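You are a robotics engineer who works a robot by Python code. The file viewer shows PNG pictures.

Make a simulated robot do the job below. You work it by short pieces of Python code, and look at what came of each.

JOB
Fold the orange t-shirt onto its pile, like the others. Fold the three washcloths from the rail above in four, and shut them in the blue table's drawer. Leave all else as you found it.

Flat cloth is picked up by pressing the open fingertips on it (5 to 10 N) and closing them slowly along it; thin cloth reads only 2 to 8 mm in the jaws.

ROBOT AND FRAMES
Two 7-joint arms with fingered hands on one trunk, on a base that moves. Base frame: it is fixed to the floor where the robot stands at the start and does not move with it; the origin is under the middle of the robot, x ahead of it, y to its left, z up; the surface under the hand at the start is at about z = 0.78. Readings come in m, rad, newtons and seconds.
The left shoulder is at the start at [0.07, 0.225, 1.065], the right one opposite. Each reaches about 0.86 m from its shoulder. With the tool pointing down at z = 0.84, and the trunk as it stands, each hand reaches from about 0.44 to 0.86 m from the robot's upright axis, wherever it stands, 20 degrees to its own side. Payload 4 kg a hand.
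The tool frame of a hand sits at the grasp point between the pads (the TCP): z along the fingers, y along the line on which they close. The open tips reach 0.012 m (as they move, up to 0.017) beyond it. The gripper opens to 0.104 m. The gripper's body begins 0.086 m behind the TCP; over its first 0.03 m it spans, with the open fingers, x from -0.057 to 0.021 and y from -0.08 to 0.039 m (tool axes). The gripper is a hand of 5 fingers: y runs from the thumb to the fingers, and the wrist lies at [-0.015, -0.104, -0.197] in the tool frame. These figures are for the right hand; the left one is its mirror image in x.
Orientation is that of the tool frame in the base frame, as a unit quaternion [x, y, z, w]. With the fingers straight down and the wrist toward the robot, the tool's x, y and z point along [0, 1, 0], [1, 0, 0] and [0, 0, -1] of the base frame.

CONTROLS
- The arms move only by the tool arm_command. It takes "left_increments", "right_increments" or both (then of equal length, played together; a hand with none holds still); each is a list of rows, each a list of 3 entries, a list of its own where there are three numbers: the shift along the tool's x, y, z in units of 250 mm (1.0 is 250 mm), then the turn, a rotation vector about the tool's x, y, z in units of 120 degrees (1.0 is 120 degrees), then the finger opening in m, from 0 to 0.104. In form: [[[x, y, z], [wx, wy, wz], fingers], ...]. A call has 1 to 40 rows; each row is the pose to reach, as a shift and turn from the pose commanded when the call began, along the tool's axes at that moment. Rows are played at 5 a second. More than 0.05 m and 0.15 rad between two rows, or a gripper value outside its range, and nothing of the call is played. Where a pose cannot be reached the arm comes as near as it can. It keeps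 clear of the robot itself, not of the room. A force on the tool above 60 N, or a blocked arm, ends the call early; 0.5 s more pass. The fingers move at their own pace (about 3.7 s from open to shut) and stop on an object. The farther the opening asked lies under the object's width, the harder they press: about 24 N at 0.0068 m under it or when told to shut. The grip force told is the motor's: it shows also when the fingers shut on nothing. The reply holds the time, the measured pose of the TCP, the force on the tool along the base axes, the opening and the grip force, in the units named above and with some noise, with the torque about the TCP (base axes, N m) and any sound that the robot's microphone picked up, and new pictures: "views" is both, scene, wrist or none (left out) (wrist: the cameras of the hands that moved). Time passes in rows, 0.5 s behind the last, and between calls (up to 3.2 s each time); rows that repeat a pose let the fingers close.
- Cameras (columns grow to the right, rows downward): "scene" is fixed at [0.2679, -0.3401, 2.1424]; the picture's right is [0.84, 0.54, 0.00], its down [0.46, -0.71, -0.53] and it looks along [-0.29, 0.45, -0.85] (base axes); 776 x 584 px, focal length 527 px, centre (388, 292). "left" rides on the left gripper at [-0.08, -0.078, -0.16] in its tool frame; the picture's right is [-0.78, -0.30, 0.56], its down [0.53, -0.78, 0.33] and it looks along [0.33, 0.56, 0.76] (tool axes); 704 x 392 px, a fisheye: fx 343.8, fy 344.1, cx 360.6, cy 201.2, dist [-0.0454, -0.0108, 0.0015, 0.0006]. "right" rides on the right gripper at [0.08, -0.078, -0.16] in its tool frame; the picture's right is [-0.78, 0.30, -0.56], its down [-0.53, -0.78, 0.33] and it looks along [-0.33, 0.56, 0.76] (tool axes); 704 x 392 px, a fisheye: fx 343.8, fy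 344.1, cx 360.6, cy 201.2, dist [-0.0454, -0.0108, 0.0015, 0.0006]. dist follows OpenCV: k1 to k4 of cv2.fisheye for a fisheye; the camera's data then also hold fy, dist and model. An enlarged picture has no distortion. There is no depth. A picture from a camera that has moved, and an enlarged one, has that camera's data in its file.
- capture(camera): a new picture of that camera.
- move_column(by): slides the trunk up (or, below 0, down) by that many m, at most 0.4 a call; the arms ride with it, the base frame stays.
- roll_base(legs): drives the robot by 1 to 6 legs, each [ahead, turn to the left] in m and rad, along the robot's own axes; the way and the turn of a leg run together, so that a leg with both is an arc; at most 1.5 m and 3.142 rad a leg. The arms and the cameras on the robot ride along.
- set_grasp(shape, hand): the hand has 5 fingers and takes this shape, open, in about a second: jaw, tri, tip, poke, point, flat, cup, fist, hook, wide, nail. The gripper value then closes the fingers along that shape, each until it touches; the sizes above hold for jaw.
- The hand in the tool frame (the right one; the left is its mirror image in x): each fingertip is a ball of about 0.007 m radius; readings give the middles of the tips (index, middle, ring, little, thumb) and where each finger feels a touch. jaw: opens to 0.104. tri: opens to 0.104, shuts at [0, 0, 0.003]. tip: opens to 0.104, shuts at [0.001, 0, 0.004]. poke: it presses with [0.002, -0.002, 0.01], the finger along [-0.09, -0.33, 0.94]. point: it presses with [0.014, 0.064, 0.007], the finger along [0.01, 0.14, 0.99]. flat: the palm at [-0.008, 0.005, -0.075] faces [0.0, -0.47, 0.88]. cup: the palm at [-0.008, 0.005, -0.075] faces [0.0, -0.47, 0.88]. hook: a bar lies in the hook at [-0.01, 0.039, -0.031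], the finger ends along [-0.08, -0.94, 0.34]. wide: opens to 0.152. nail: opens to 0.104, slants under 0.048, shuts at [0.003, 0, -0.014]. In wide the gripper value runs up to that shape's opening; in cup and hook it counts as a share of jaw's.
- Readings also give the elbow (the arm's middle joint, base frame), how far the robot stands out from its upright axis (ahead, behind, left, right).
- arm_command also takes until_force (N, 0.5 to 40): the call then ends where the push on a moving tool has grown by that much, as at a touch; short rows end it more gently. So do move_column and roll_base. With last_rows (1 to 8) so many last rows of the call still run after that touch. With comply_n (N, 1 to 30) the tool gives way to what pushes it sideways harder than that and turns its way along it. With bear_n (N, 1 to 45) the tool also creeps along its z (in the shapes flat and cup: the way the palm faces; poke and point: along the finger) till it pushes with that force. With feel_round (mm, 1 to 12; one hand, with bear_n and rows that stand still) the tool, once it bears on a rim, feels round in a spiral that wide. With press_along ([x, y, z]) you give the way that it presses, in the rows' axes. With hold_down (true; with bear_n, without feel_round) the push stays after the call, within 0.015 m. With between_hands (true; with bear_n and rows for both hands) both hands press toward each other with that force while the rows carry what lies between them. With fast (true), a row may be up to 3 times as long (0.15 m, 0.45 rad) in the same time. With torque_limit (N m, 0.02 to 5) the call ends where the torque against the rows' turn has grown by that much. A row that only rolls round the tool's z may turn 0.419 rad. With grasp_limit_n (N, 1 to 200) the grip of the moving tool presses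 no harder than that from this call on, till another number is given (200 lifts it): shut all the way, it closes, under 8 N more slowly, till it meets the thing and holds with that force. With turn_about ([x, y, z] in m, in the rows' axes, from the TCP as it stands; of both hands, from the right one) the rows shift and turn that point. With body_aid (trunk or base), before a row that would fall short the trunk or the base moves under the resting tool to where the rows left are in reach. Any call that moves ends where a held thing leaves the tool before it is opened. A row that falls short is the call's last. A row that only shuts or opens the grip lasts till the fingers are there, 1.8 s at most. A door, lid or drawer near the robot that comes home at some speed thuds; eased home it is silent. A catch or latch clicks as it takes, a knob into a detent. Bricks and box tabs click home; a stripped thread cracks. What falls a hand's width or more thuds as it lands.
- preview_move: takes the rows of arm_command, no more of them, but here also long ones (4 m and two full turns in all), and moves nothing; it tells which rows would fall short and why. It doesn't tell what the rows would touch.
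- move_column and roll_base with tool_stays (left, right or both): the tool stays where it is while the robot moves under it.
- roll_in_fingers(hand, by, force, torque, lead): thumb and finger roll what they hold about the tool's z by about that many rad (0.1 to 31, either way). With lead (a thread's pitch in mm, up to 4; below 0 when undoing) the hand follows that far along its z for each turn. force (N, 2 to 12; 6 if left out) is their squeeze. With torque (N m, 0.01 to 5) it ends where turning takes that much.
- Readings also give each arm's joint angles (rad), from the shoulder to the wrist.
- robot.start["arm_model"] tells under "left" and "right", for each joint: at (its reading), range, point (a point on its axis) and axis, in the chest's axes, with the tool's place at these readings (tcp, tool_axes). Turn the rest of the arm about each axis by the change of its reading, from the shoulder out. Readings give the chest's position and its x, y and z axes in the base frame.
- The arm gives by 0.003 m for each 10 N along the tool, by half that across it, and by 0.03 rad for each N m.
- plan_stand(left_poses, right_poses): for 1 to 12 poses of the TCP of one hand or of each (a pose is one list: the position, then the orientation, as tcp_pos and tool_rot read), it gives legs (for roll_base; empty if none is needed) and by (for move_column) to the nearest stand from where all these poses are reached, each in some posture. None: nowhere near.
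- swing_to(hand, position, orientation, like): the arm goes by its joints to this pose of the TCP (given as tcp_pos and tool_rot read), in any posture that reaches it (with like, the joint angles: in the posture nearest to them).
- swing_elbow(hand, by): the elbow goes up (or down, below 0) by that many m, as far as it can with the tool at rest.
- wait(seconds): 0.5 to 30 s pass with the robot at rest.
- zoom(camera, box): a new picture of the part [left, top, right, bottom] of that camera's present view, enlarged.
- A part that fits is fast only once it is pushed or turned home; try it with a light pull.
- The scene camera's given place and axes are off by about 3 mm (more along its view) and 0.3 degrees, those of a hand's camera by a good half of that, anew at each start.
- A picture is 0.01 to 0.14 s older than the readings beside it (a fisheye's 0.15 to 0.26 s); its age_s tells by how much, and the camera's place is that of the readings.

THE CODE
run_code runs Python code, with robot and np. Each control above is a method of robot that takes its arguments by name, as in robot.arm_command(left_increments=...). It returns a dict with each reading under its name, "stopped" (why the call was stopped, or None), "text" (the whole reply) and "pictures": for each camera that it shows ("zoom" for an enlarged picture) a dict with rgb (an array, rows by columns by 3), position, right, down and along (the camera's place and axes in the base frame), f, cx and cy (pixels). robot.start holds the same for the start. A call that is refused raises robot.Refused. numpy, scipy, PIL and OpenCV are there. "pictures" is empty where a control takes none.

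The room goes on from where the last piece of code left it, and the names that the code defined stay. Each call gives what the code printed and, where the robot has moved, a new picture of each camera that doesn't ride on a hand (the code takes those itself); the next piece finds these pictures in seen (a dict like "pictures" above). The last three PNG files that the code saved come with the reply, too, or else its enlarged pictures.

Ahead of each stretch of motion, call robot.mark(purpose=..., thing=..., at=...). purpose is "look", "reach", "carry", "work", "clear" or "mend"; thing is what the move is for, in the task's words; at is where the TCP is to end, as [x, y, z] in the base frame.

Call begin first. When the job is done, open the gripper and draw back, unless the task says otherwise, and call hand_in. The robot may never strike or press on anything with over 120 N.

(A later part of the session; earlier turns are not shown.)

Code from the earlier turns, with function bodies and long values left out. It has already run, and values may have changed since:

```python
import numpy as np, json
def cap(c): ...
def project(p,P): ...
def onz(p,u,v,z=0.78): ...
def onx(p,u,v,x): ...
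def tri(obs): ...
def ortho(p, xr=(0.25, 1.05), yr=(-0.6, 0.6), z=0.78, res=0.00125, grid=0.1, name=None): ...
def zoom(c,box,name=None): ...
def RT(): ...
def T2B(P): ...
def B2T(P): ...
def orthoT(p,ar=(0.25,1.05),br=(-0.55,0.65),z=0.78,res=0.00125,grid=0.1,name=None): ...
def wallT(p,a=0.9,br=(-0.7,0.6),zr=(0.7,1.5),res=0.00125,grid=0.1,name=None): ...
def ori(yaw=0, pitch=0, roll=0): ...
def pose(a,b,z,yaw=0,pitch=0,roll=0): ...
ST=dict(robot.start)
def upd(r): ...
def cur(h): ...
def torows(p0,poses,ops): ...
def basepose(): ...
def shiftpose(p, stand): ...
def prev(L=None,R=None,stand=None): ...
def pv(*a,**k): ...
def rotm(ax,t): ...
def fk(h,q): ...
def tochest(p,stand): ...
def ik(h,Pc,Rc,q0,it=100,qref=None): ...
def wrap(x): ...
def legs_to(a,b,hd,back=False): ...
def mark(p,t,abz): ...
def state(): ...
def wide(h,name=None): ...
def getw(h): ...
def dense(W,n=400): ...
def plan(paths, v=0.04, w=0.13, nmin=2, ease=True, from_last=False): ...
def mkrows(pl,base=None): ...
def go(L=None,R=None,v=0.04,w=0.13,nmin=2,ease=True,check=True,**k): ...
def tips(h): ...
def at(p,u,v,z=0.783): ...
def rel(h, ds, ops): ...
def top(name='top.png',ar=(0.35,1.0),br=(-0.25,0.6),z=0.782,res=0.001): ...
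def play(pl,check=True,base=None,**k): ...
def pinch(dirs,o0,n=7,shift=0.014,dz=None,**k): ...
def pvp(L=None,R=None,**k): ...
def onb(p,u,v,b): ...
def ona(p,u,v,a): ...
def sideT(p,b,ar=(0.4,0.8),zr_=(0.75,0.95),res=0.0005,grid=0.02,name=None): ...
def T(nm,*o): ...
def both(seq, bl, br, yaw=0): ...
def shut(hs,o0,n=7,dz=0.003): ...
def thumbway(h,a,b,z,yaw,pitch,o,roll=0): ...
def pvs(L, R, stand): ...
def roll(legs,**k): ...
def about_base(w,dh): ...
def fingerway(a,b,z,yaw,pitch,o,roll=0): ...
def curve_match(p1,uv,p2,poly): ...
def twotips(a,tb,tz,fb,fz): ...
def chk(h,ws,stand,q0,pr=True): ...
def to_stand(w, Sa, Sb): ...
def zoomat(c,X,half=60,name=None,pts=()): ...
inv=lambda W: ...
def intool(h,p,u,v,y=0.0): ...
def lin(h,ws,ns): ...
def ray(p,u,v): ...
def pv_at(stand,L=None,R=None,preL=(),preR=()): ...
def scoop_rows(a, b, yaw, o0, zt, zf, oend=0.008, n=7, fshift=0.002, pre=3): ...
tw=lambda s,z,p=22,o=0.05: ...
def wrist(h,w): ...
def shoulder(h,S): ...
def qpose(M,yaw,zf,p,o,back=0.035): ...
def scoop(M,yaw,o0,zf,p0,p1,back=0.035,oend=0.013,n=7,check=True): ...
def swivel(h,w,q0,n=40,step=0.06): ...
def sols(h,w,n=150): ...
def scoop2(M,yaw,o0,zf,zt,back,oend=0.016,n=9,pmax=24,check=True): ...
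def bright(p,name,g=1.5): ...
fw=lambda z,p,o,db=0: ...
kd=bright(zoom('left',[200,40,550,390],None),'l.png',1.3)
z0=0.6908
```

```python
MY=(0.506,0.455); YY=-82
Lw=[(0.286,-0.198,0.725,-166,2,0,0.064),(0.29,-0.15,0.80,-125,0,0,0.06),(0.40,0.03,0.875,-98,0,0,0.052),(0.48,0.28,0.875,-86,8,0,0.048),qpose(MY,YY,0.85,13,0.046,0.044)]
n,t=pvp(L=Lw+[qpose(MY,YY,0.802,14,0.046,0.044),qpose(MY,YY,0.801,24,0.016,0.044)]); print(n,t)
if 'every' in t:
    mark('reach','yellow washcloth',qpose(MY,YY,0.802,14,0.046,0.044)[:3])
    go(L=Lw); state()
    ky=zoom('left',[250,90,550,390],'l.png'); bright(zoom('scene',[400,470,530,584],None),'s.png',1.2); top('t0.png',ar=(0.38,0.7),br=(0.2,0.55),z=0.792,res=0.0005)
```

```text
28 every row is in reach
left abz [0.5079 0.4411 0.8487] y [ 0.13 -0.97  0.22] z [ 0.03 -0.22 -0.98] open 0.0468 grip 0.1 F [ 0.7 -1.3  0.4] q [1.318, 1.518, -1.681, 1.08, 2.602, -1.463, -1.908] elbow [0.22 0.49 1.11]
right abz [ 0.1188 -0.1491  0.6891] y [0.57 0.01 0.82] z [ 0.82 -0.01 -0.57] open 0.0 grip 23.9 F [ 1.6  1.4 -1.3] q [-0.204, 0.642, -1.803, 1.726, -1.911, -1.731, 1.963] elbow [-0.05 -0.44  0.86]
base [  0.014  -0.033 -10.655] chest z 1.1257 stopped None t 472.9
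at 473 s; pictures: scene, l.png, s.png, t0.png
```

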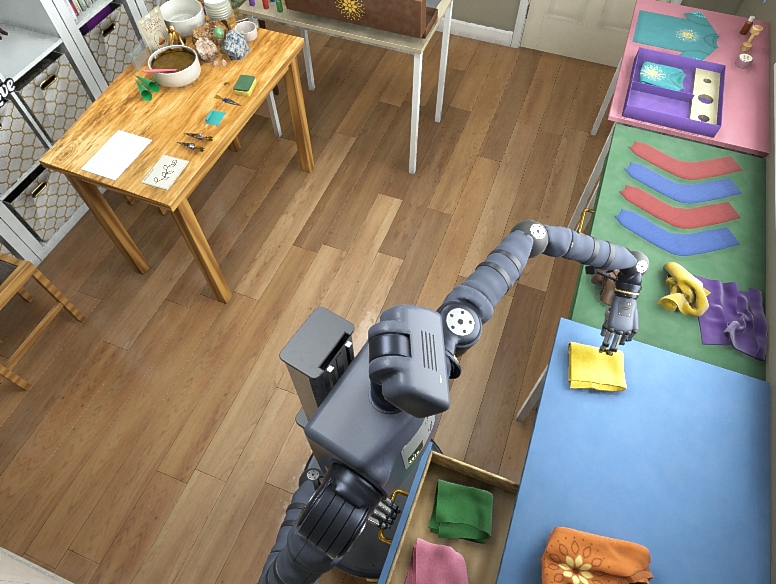

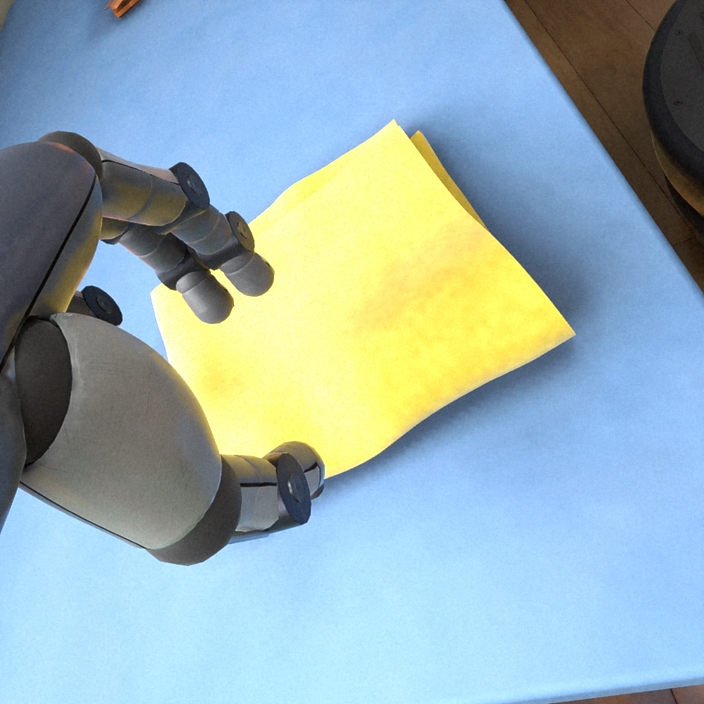

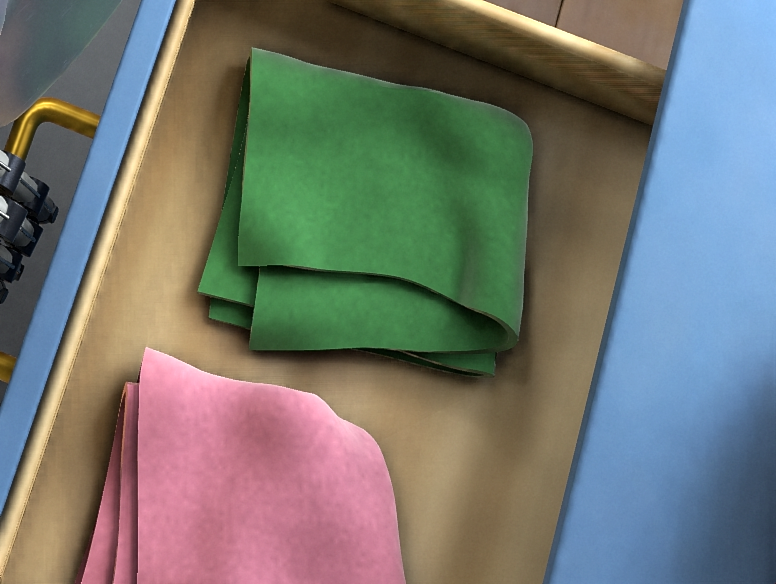

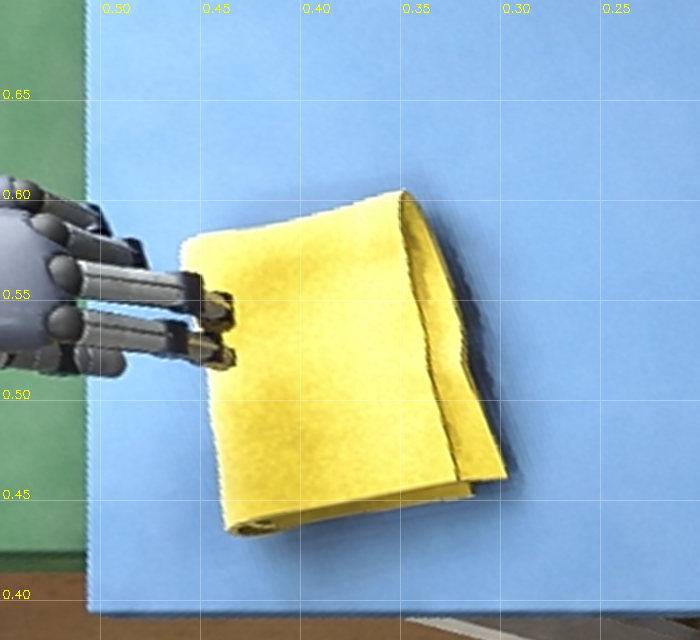

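```python
for uv in((575,335),(480,385),(400,435),(350,468)): print(uv,at(ky,*uv,0.793))
print(at(ky,394,121,0.79),at(ky,151,294,0.80))
MY=(0.512,0.455); YY=-81; BK=0.050; O0=0.052
mark('reach','yellow washcloth',qpose(MY,YY,0.803,13,O0,BK)[:3])
go(L=[qpose(MY,YY,0.811,13,O0,BK)],v=0.018)
go(L=[qpose(MY,YY,0.797,13,O0,BK)],v=0.004,ease=False,until_force=6); state(); print(tips('left'))
kq=zoom('left',[250,130,510,390],'l0.png')
```

```text
(575, 335) [0.4273 0.4414 0.793 ]
(480, 385) [0.4594 0.4463 0.793 ]
(400, 435) [0.4899 0.4535 0.793 ]
(350, 468) [0.5103 0.4589 0.793 ]
[0.4583 0.3074 0.79  ] [0.6037 0.3416 0.8   ]
STOPPED: stopped in row 4 (left hand): the force on the tool changed by as much as was asked; the commanded pose now lies on the row's line, as far along as the tool got
left abz [0.5149 0.4387 0.7999] y [ 0.15 -0.96  0.22] z [ 0.04 -0.22 -0.97] open 0.0521 grip 0.1 F [-0.1  0.9  1.9] q [1.196, 1.436, -1.712, 0.99, 2.702, -1.396, -2.018] elbow [0.25 0.48 1.1 ]
right abz [ 0.119  -0.1492  0.6888] y [0.57 0.01 0.82] z [ 0.82 -0.01 -0.57] open 0.0 grip 24.0 F [ 1.   1.9 -0.5] q [-0.204, 0.641, -1.803, 1.726, -1.911, -1.73, 1.963] elbow [-0.05 -0.44  0.86]
base [  0.014  -0.033 -10.655] chest z 1.1256 stopped stopped in row 4 (left hand): the force on the tool changed by as much as was asked; the commanded pose now lies on the row's line, as far along as the tool got t 475.5
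[[0.5114 0.4047 0.8037]
 [0.5292 0.4075 0.8035]
 [0.5371 0.4615 0.8522]
 [0.5481 0.4651 0.8588]
 [0.5095 0.4707 0.7898]]
at 476 s; pictures: scene, l0.png
```

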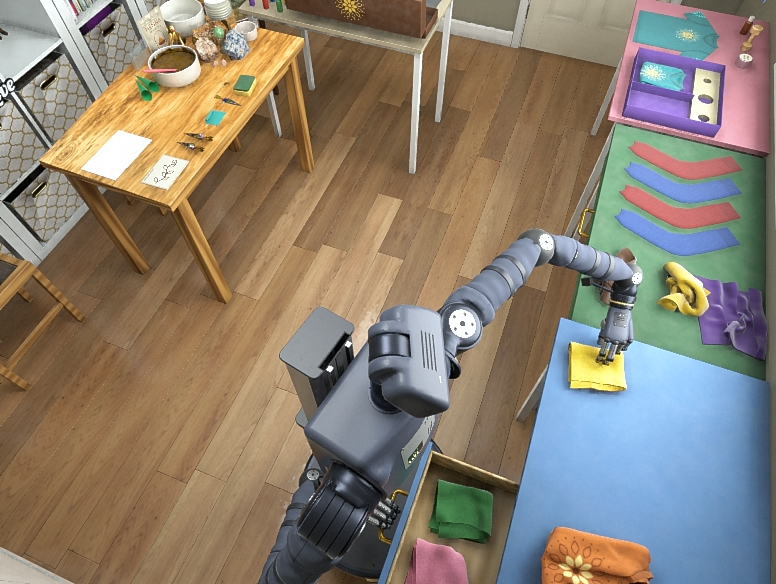

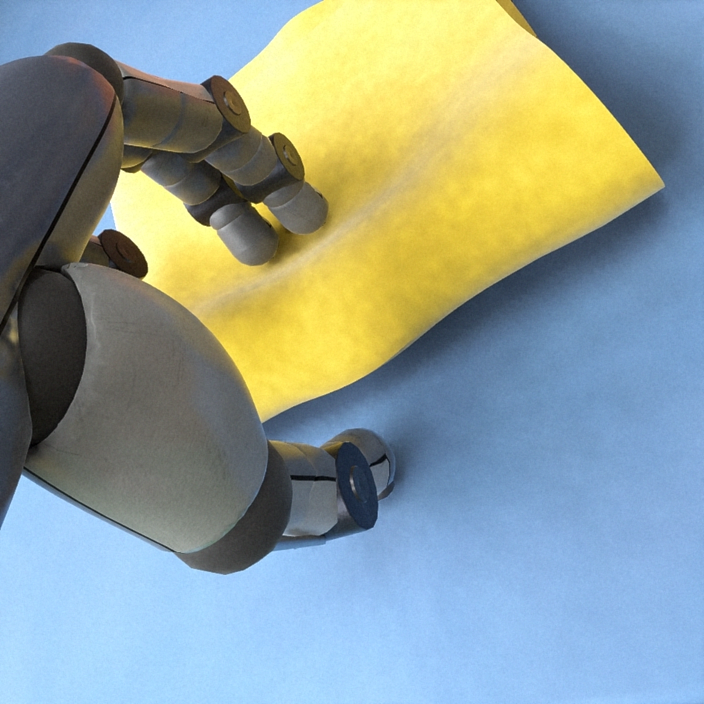

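```python
mark('work','yellow washcloth',(0.517,0.42,0.799))
scoop2(MY,YY,O0,0.8012,0.7868,BK,n=9,pmax=23); state(); print(tips('left'))
zoom('left',[250,130,470,350],'l0.png')
if ST['left_opening']>0.008:
    mark('carry','yellow washcloth',(0.28,-0.05,0.715))
    go(L=[(0.515,0.405,0.845,-83,19,0,0),(0.505,0.35,0.908,-87,14,0,0),(0.47,0.20,0.925,-92,6,0,0)],v=0.03); state()
    zoom('left',[200,60,560,392],'l.png'); zoom('scene',[520,370,640,490],'s.png')
```

```text
left abz [0.5176 0.4209 0.8003] y [ 0.15 -0.91  0.39] z [ 0.07 -0.39 -0.92] open 0.0124 grip 23.9 F [0.5 3.3 4.9] q [0.93, 1.382, -1.471, 0.887, 2.852, -1.501, -2.089] elbow [0.25 0.47 1.08]
right abz [ 0.1192 -0.1492  0.6887] y [0.57 0.01 0.82] z [ 0.82 -0.01 -0.57] open 0.0 grip 23.3 F [ 1.6  1.3 -0.4] q [-0.204, 0.641, -1.803, 1.724, -1.909, -1.73, 1.965] elbow [-0.05 -0.44  0.86]
base [  0.014  -0.033 -10.655] chest z 1.126 stopped None t 478.6
[[0.5111 0.4054 0.8018]
 [0.5286 0.4075 0.8014]
 [0.5368 0.4547 0.8577]
 [0.5476 0.46   0.8634]
 [0.514  0.4259 0.7987]]
left abz [0.4685 0.1991 0.9223] y [-0.04 -0.99  0.11] z [-0.01 -0.11 -0.99] open 0.0059 grip 24.4 F [ 0.8  1.  -1.8] q [1.155, 1.513, -1.197, 1.951, 2.208, -1.164, -1.143] elbow [0.23 0.49 1.12]
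right abz [ 0.1195 -0.1489  0.6886] y [0.57 0.01 0.82] z [ 0.82 -0.01 -0.57] open 0.0 grip 23.9 F [2.  1.4 0.5] q [-0.204, 0.641, -1.803, 1.724, -1.909, -1.73, 1.963] elbow [-0.05 -0.44  0.86]
base [  0.014  -0.033 -10.655] chest z 1.126 stopped None t 481.6
at 482 s; pictures: scene, l0.png, l.png, s.png
```

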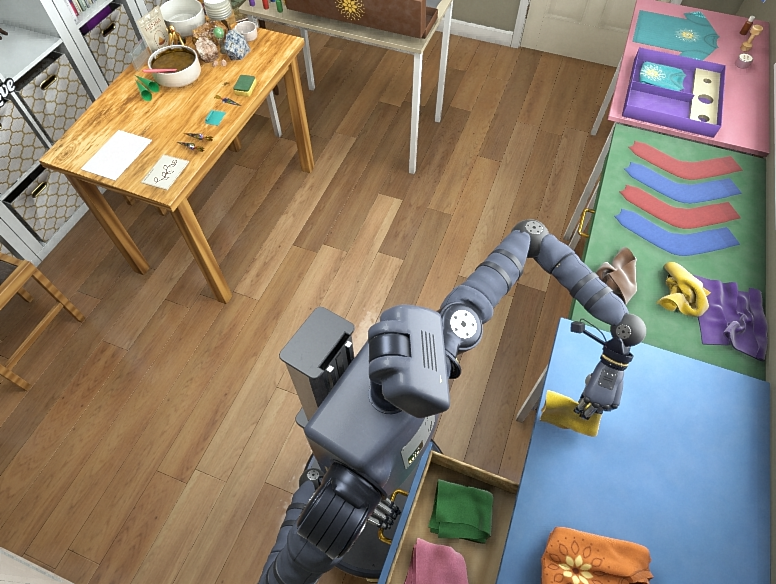

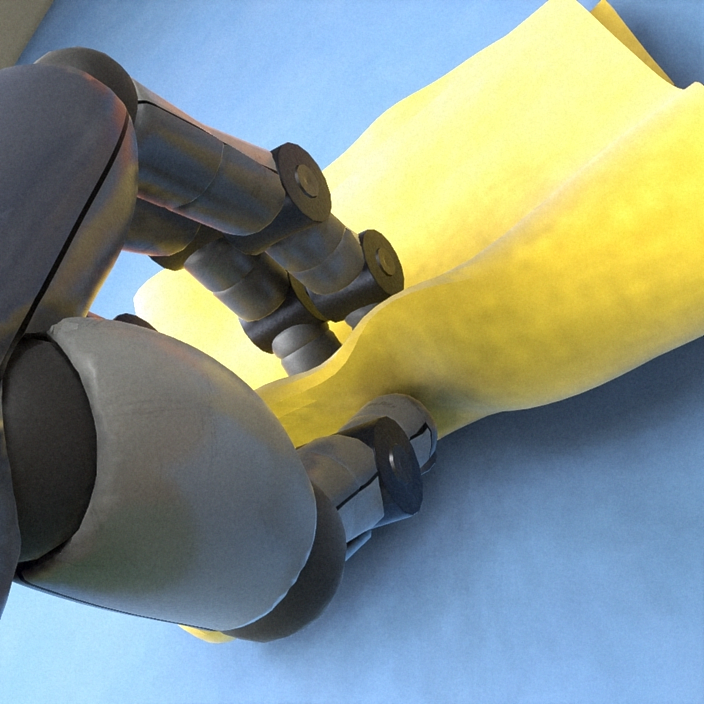

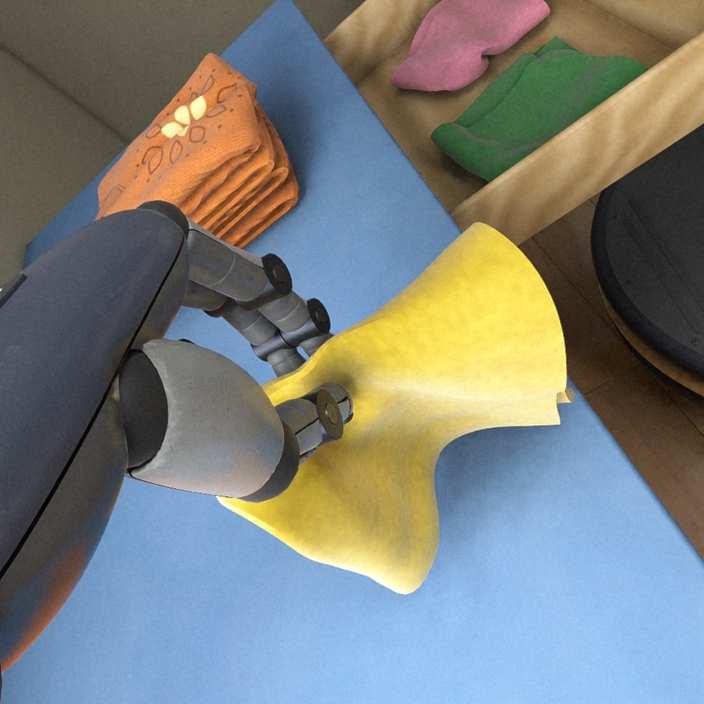

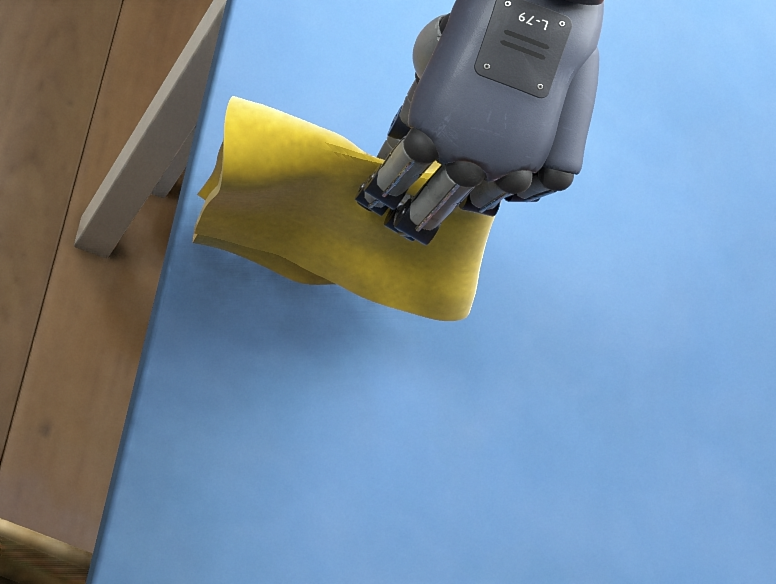

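```python
kpk=bright(zoomat('left',(0.29,-0.22,0.68),45),'l0.png',1.3)
L=[(0.385,0.0,0.922,-95,0,0,0),(0.305,-0.16,0.885,-100,5,0,0),(0.30,-0.265,0.84,-106,22,0,0),(0.299,-0.26,0.805,-107,32,0,0)]
L2=[(0.295,-0.205,0.792,-105,39,0,0),(0.291,-0.15,0.78,-102,41,0,0),(0.288,-0.105,0.765,-100,36,0,0)]
L3=[(0.287,-0.075,0.742,-98,24,0,0),(0.287,-0.055,0.718,-97,10,0,0)]
n,t=pvp(L=L+L2+L3); print(n,t)
if 'every' in t:
    go(L=L,v=0.036); go(L=L2,v=0.02); state()
    kd=bright(zoom('left',[220,90,520,390],None),'l.png',1.1); bright(zoom('scene',[400,460,540,584],None),'s.png',1.1)
```

```text
24 every row is in reach
left abz [ 0.2874 -0.1049  0.7659] y [-0.14 -0.8   0.58] z [-0.1  -0.57 -0.81] open 0.0056 grip 24.1 F [ 1.4 -1.  -1.7] q [0.565, 0.885, -1.408, 2.131, 1.841, -0.293, -1.203] elbow [0.29 0.39 0.94]
right abz [ 0.1195 -0.1491  0.6886] y [0.57 0.01 0.82] z [ 0.82 -0.01 -0.57] open 0.0 grip 23.9 F [ 2.1  1.5 -0.2] q [-0.202, 0.641, -1.803, 1.723, -1.909, -1.73, 1.965] elbow [-0.05 -0.44  0.86]
base [  0.014  -0.033 -10.655] chest z 1.1265 stopped None t 490.3
at 491 s; pictures: scene, l0.png, l.png, s.png
```

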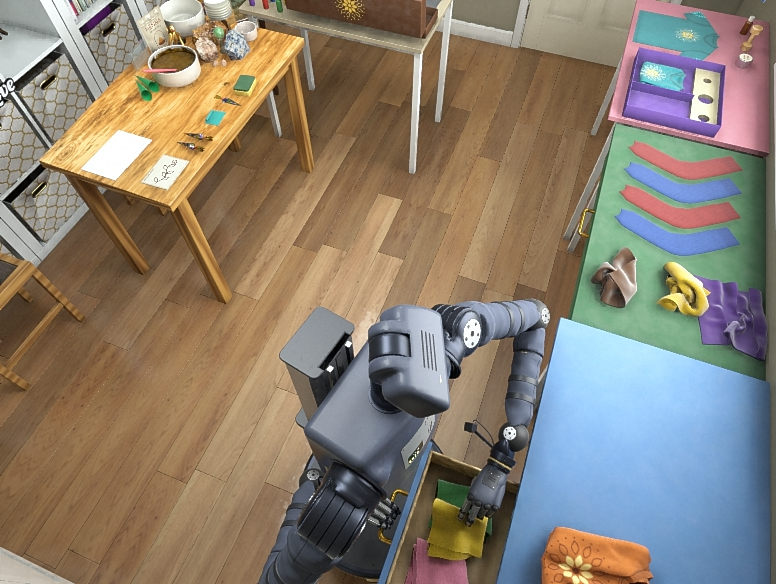

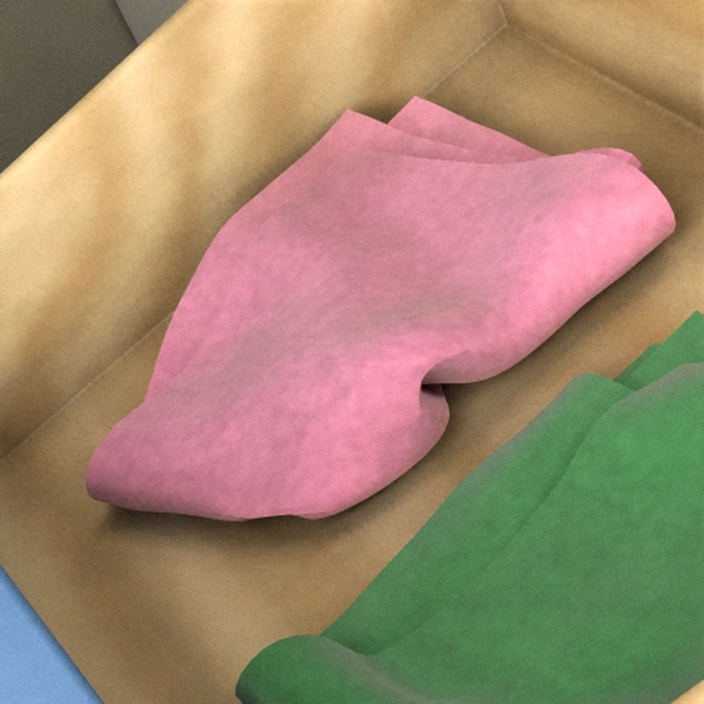

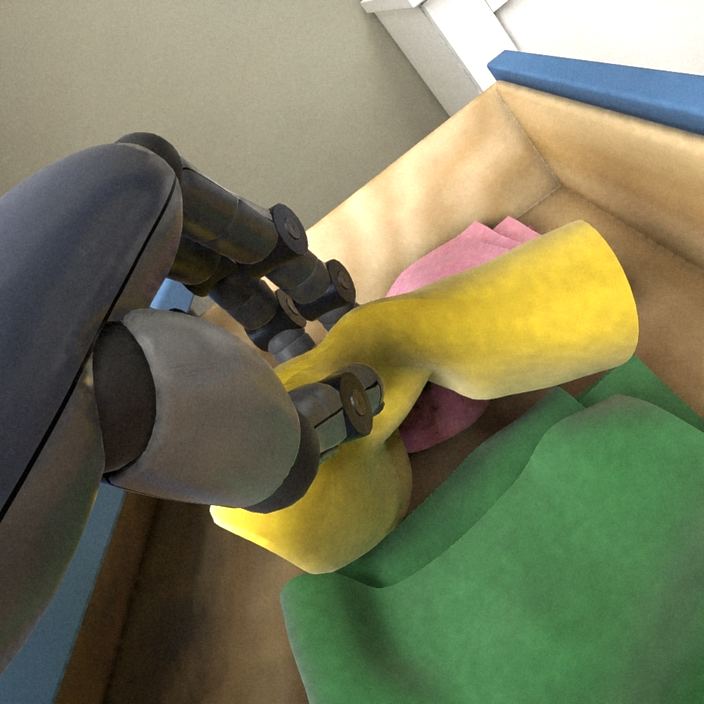

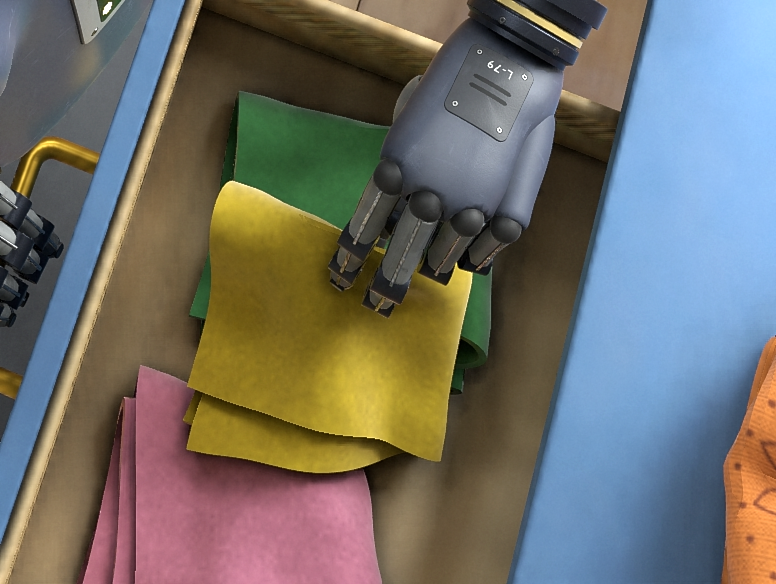

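```python
L3=[(0.285,-0.078,0.747,-99,26,0,0),(0.280,-0.058,0.728,-97,14,0,0),(0.275,-0.05,0.716,-96,8,0,0)]
go(L=L3,v=0.012); state()
kd=bright(zoom('left',[220,90,520,390],None),'l.png',1.1); bright(zoom('scene',[400,460,540,584],None),'s.png',1.1); print(tips('left'))
```

```text
left abz [ 0.275  -0.0507  0.7148] y [-0.1  -0.99  0.14] z [-0.01 -0.14 -0.99] open 0.0037 grip 23.4 F [1.  0.9 1.5] q [0.585, 0.878, -1.456, 2.279, 0.754, -0.7, -0.115] elbow [0.3  0.39 0.94]
right abz [ 0.1195 -0.1491  0.6886] y [0.57 0.01 0.82] z [ 0.82 -0.01 -0.57] open 0.0 grip 23.8 F [ 2.2  1.7 -0.6] q [-0.204, 0.641, -1.803, 1.724, -1.909, -1.73, 1.965] elbow [-0.05 -0.44  0.86]
base [  0.014  -0.033 -10.655] chest z 1.1262 stopped None t 493.2
[[ 0.2659 -0.0627  0.7115]
 [ 0.2802 -0.0601  0.7116]
 [ 0.3007 -0.0392  0.7782]
 [ 0.3123 -0.0385  0.7846]
 [ 0.271  -0.0428  0.712 ]]
at 494 s; pictures: scene, l.png, s.png
```

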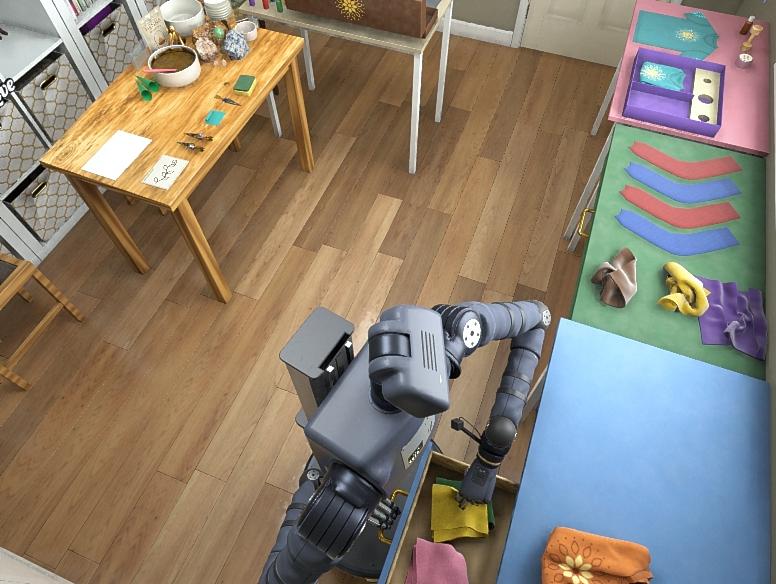

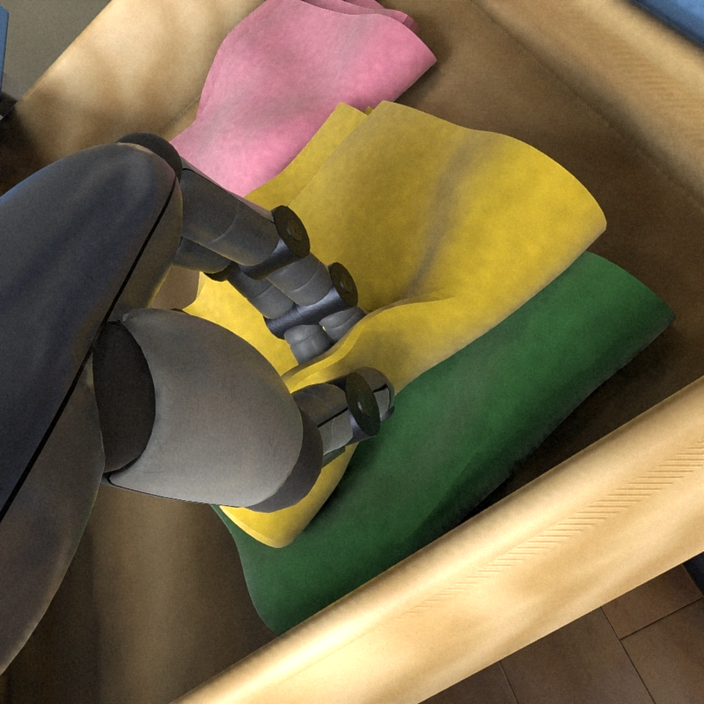

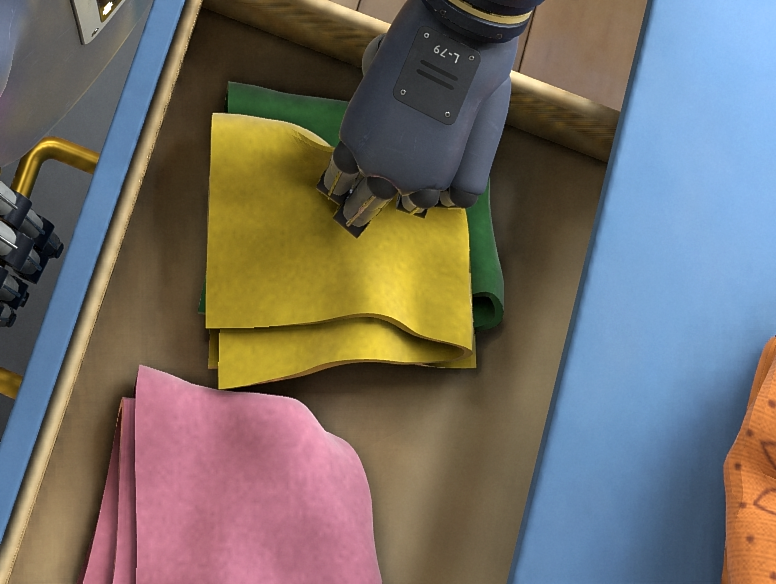

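```python
fw=lambda z,p,o,db=0: fingerway(0.2738,-0.061+db,z,-96,p,o)
mark('clear','yellow washcloth',(0.28,-0.09,0.79))
rows=lin('left',[fw(0.713,2,0.016),fw(0.717,-4,0.03),fw(0.74,-4,0.036),fw(0.78,-3,0.04,-0.03)],[2,3,2,2])
play({'left':rows}); state()
kd=bright(zoom('left',[200,40,550,390],None),'l.png',1.2); bright(zoom('scene',[400,460,540,584],None),'s.png',1.1)
```

```text
left abz [ 0.2764 -0.0641  0.7858] y [-0.1  -0.99 -0.05] z [ 0.    0.05 -1.  ] open 0.0375 grip 0.0 F [ 0.2  0.4 -0.1] q [0.768, 0.698, -1.375, 2.417, 0.848, -1.182, 0.106] elbow [0.35 0.33 0.94]
right abz [ 0.1195 -0.1491  0.6886] y [0.57 0.01 0.82] z [ 0.82 -0.01 -0.57] open 0.0 grip 24.4 F [ 2.2  1.5 -0.5] q [-0.204, 0.641, -1.803, 1.724, -1.909, -1.73, 1.965] elbow [-0.05 -0.44  0.86]
base [  0.014  -0.033 -10.655] chest z 1.1262 stopped None t 495.8
at 496 s; pictures: scene, l.png, s.png
```

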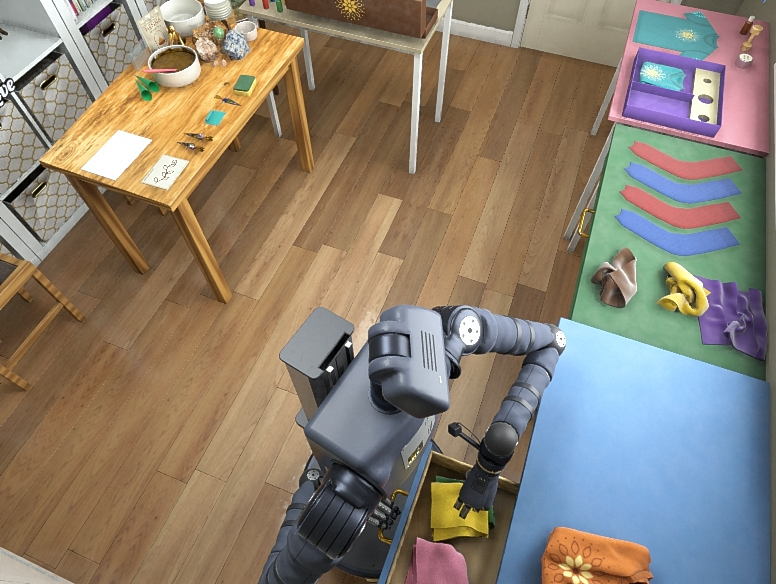

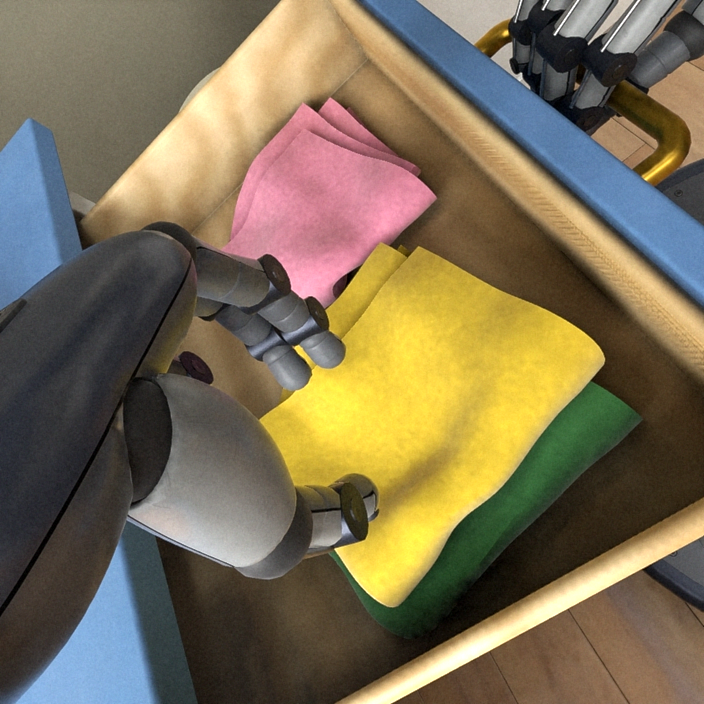

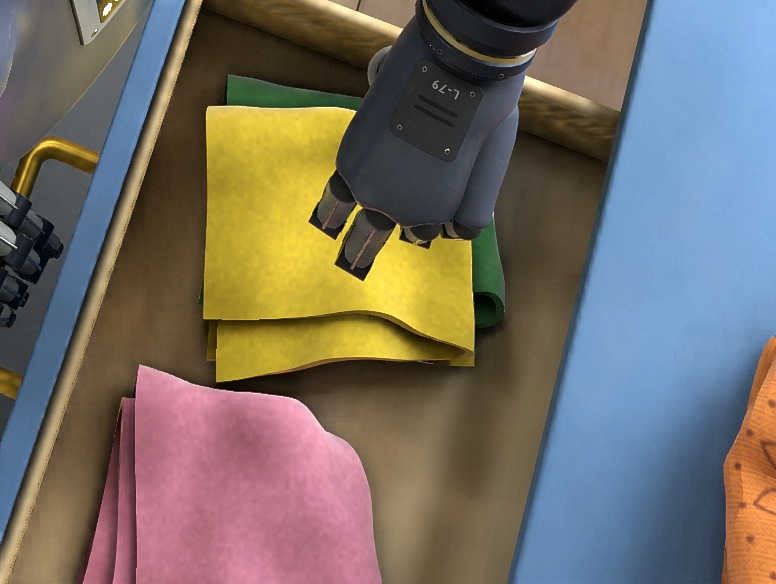

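```python
ps=zoom('scene',[400,460,540,584],None)
for uv in((140,365),(230,391),(300,398),(325,428),(352,448),(372,500),(382,584)): print('s',uv,at(ps,*uv,0.685)-np.array([0.005,-0.004,0]))
print(at(kd,437,198,0.68),at(kd,335,288,0.68))
mark('mend','pink washcloth',(0.278,-0.205,0.69))
Lw=[(0.278,-0.15,0.765,-125,0,0,0.038),(0.279,-0.205,0.725,-168,2,0,0.035)]
print(pvp(L=Lw+[(0.279,-0.205,0.69,-168,2,0,0.035),(0.27,-0.205,0.745,-168,2,0,0.0)]))
go(L=Lw,v=0.03); state()
kd=bright(zoom('left',[260,120,520,380],None),'l.png',1.3)
```

```text
s (140, 365) [ 0.1936 -0.1851  0.685 ]
s (230, 391) [ 0.2426 -0.1797  0.685 ]
s (300, 398) [ 0.2785 -0.1695  0.685 ]
s (325, 428) [ 0.2952 -0.1785  0.685 ]
s (352, 448) [ 0.3113 -0.1825  0.685 ]
s (372, 500) [ 0.3281 -0.2022  0.685 ]
s (382, 584) [ 0.3439 -0.2373  0.685 ]
[ 0.1942 -0.1824  0.68  ] [ 0.2774 -0.1799  0.68  ]
(14, 'every row is in reach')
left abz [ 0.2782 -0.2048  0.725 ] y [-0.98 -0.2   0.03] z [-0.03 -0.01 -1.  ] open 0.0344 grip 0.0 F [-0.   0.8  1.4] q [0.965, 0.037, -1.524, 1.489, 1.63, -1.379, -1.379] elbow [0.39 0.11 0.94]
right abz [ 0.1195 -0.1492  0.6885] y [0.57 0.01 0.82] z [ 0.82 -0.01 -0.57] open 0.0 grip 24.0 F [ 2.4  1.8 -0.5] q [-0.204, 0.641, -1.803, 1.724, -1.909, -1.73, 1.965] elbow [-0.05 -0.44  0.86]
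base [  0.014  -0.033 -10.655] chest z 1.1262 stopped None t 498.4
at 498 s; pictures: scene, l.png
```

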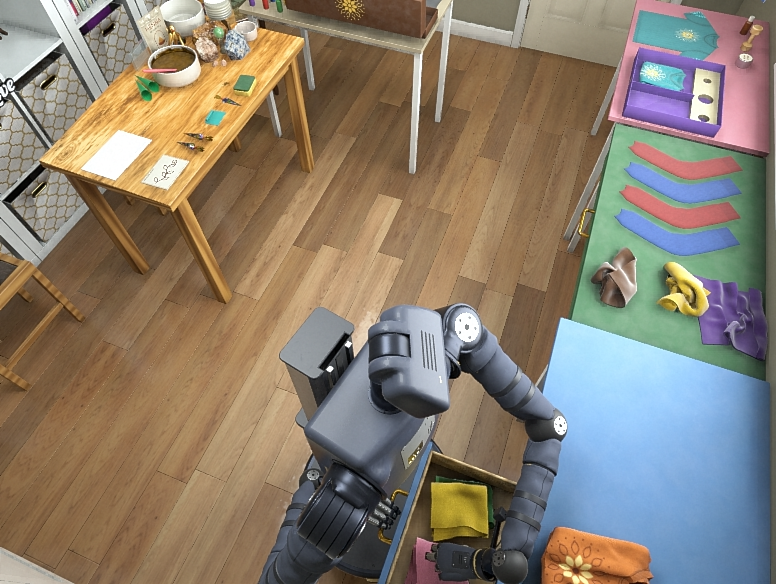

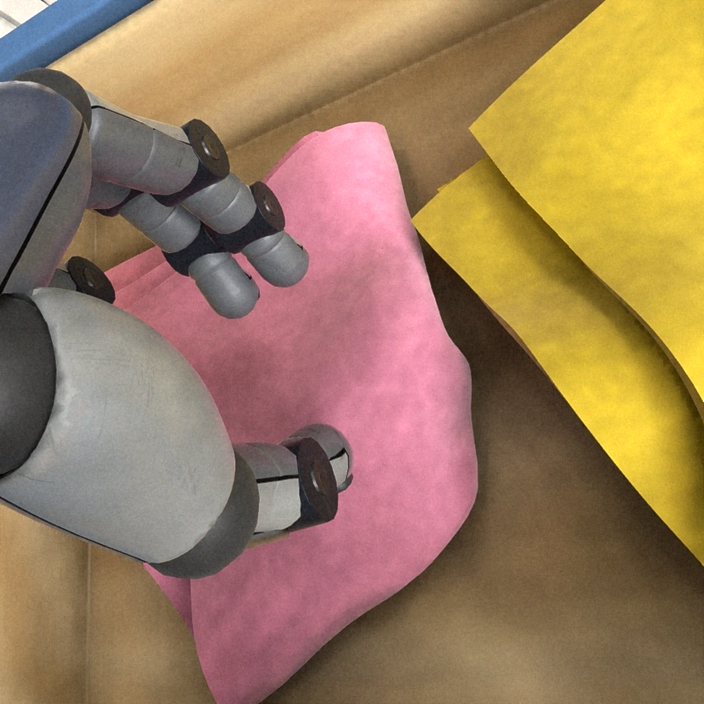

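```python
go(L=[(0.282,-0.203,0.702,-168,3,0,0.035)],v=0.012)
go(L=[(0.282,-0.203,0.682,-168,3,0,0.035)],v=0.004,ease=False,until_force=8); print(getw('left'),ST['left_ft_force'])
pinch({'left':(-0.98,-0.2)},0.035,n=7,shift=0.011,dz={'left':-0.0025}); state()
bright(zoom('left',[260,120,520,380],None),'l0.png',1.3)
w=getw('left')
if ST['left_opening']>0.002:
    go(L=[(w[0]+0.004,w[1],w[2]+0.048,-168,3,0,0)],v=0.012); state()
kd=bright(zoom('left',[240,100,530,390],None),'l.png',1.3); bright(zoom('scene',[400,510,490,584],None),'s.png',1.2)
```

```text
STOPPED: stopped in row 6 (left hand): the force on the tool changed by as much as was asked; the commanded pose now lies on the row's line, as far along as the tool got
[   0.28224458   -0.20350258    0.6928     -168.04896369    3.14792659    0.01171326    0.035     ] [0.3, 1.2, 6.4]
left abz [ 0.272  -0.2055  0.6918] y [-0.98 -0.21  0.05] z [-0.05 -0.01 -1.  ] open 0.0149 grip 24.0 F [3.1 0.5 8.2] q [0.92, 0.026, -1.557, 1.419, 1.621, -1.335, -1.442] elbow [0.38 0.11 0.93]
right abz [ 0.1197 -0.1489  0.6884] y [0.57 0.01 0.82] z [ 0.82 -0.01 -0.57] open 0.0 grip 24.2 F [ 1.4  0.3 -0.2] q [-0.202, 0.641, -1.803, 1.726, -1.909, -1.728, 1.963] elbow [-0.05 -0.44  0.86]
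base [  0.014  -0.033 -10.655] chest z 1.1254 stopped None t 503.6
left abz [ 0.2752 -0.205   0.737 ] y [-0.98 -0.21  0.05] z [-0.05 -0.01 -1.  ] open 0.0109 grip 24.4 F [-0.2  0.1 -2.3] q [0.976, 0.042, -1.508, 1.511, 1.655, -1.389, -1.356] elbow [0.4  0.12 0.94]
right abz [ 0.1198 -0.149   0.6884] y [0.57 0.01 0.82] z [ 0.82 -0.01 -0.57] open 0.0 grip 24.6 F [ 1.3  1.  -0.3] q [-0.202, 0.641, -1.803, 1.728, -1.909, -1.728, 1.963] elbow [-0.05 -0.44  0.86]
base [  0.014  -0.033 -10.655] chest z 1.1253 stopped None t 505.1
at 506 s; pictures: scene, l0.png, l.png, s.png
```

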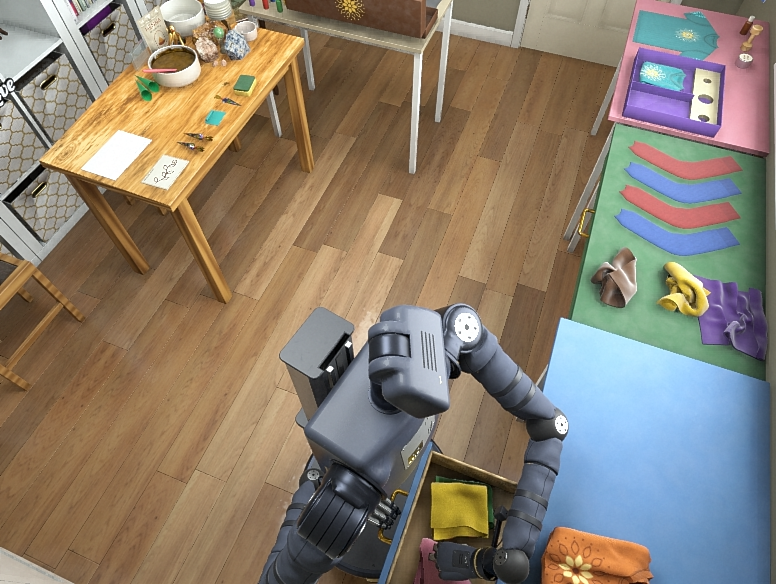

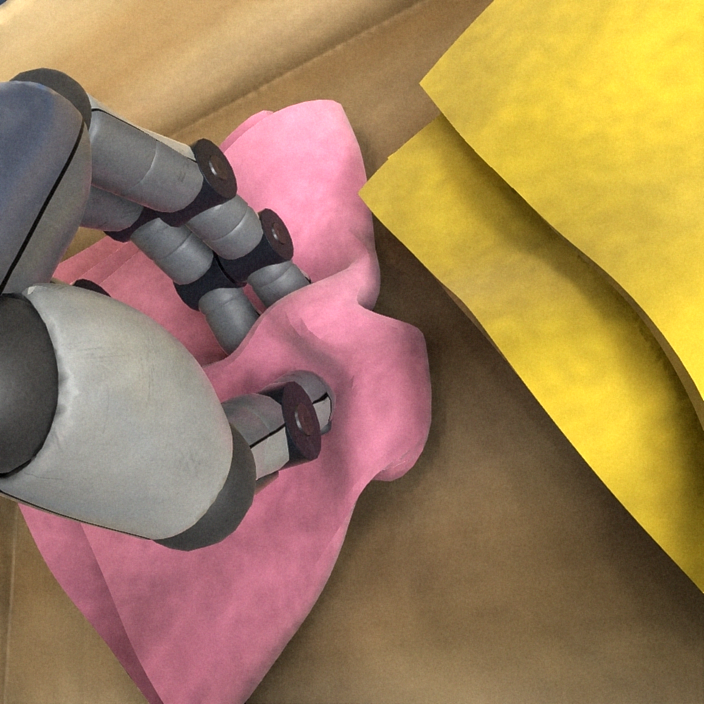

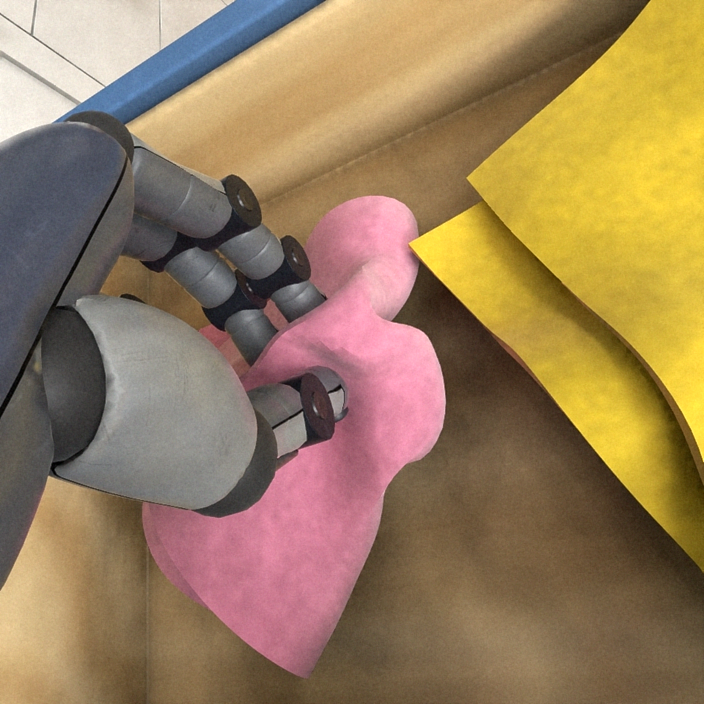

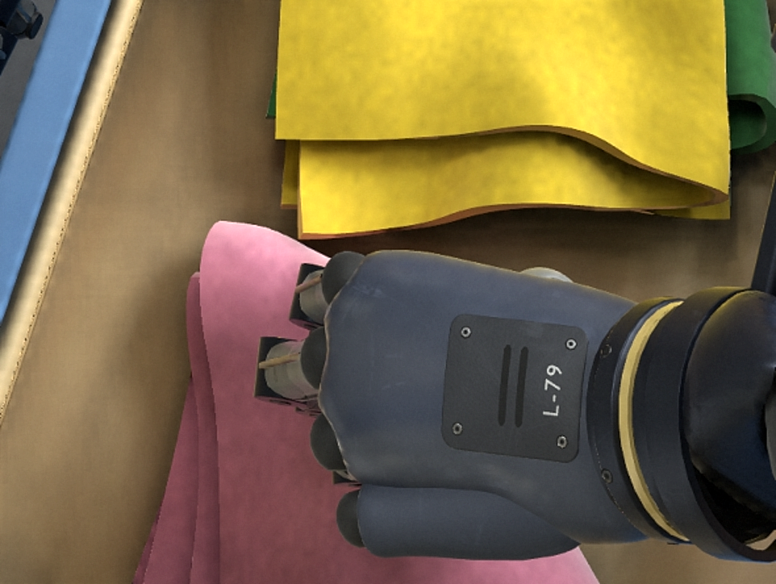

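```python
rows=lin('left',[(0.279,-0.203,0.716,-168,3,0,0.0),(0.286,-0.2015,0.712,-168,2,0,0.025),(0.292,-0.2,0.712,-168,2,0,0.05),(0.29,-0.198,0.74,-165,1,0,0.052)],[3,3,3,2])
play({'left':rows})
mark('clear','pink washcloth',(0.29,-0.12,0.79))
go(L=[(0.29,-0.12,0.79,-112,-2,0,0.052)],v=0.03); state()
kd=bright(zoom('left',[200,40,550,390],None),'l.png',1.3); bright(zoom('scene',[400,490,510,584],None),'s.png',1.2)
```

```text
left abz [ 0.2898 -0.1199  0.7898] y [-0.37 -0.93 -0.03] z [ 0.01  0.03 -1.  ] open 0.0512 grip 0.0 F [-0.7 -0.5 -1.7] q [0.929, 0.513, -1.428, 2.201, 1.112, -1.131, -0.173] elbow [0.39 0.27 0.95]
right abz [ 0.1197 -0.149   0.6884] y [0.57 0.01 0.82] z [ 0.82 -0.01 -0.57] open 0.0 grip 24.3 F [ 1.4  0.3 -0.6] q [-0.202, 0.641, -1.803, 1.726, -1.909, -1.728, 1.963] elbow [-0.05 -0.44  0.86]
base [  0.014  -0.033 -10.655] chest z 1.1254 stopped None t 513.7
at 514 s; pictures: scene, l.png, s.png
```

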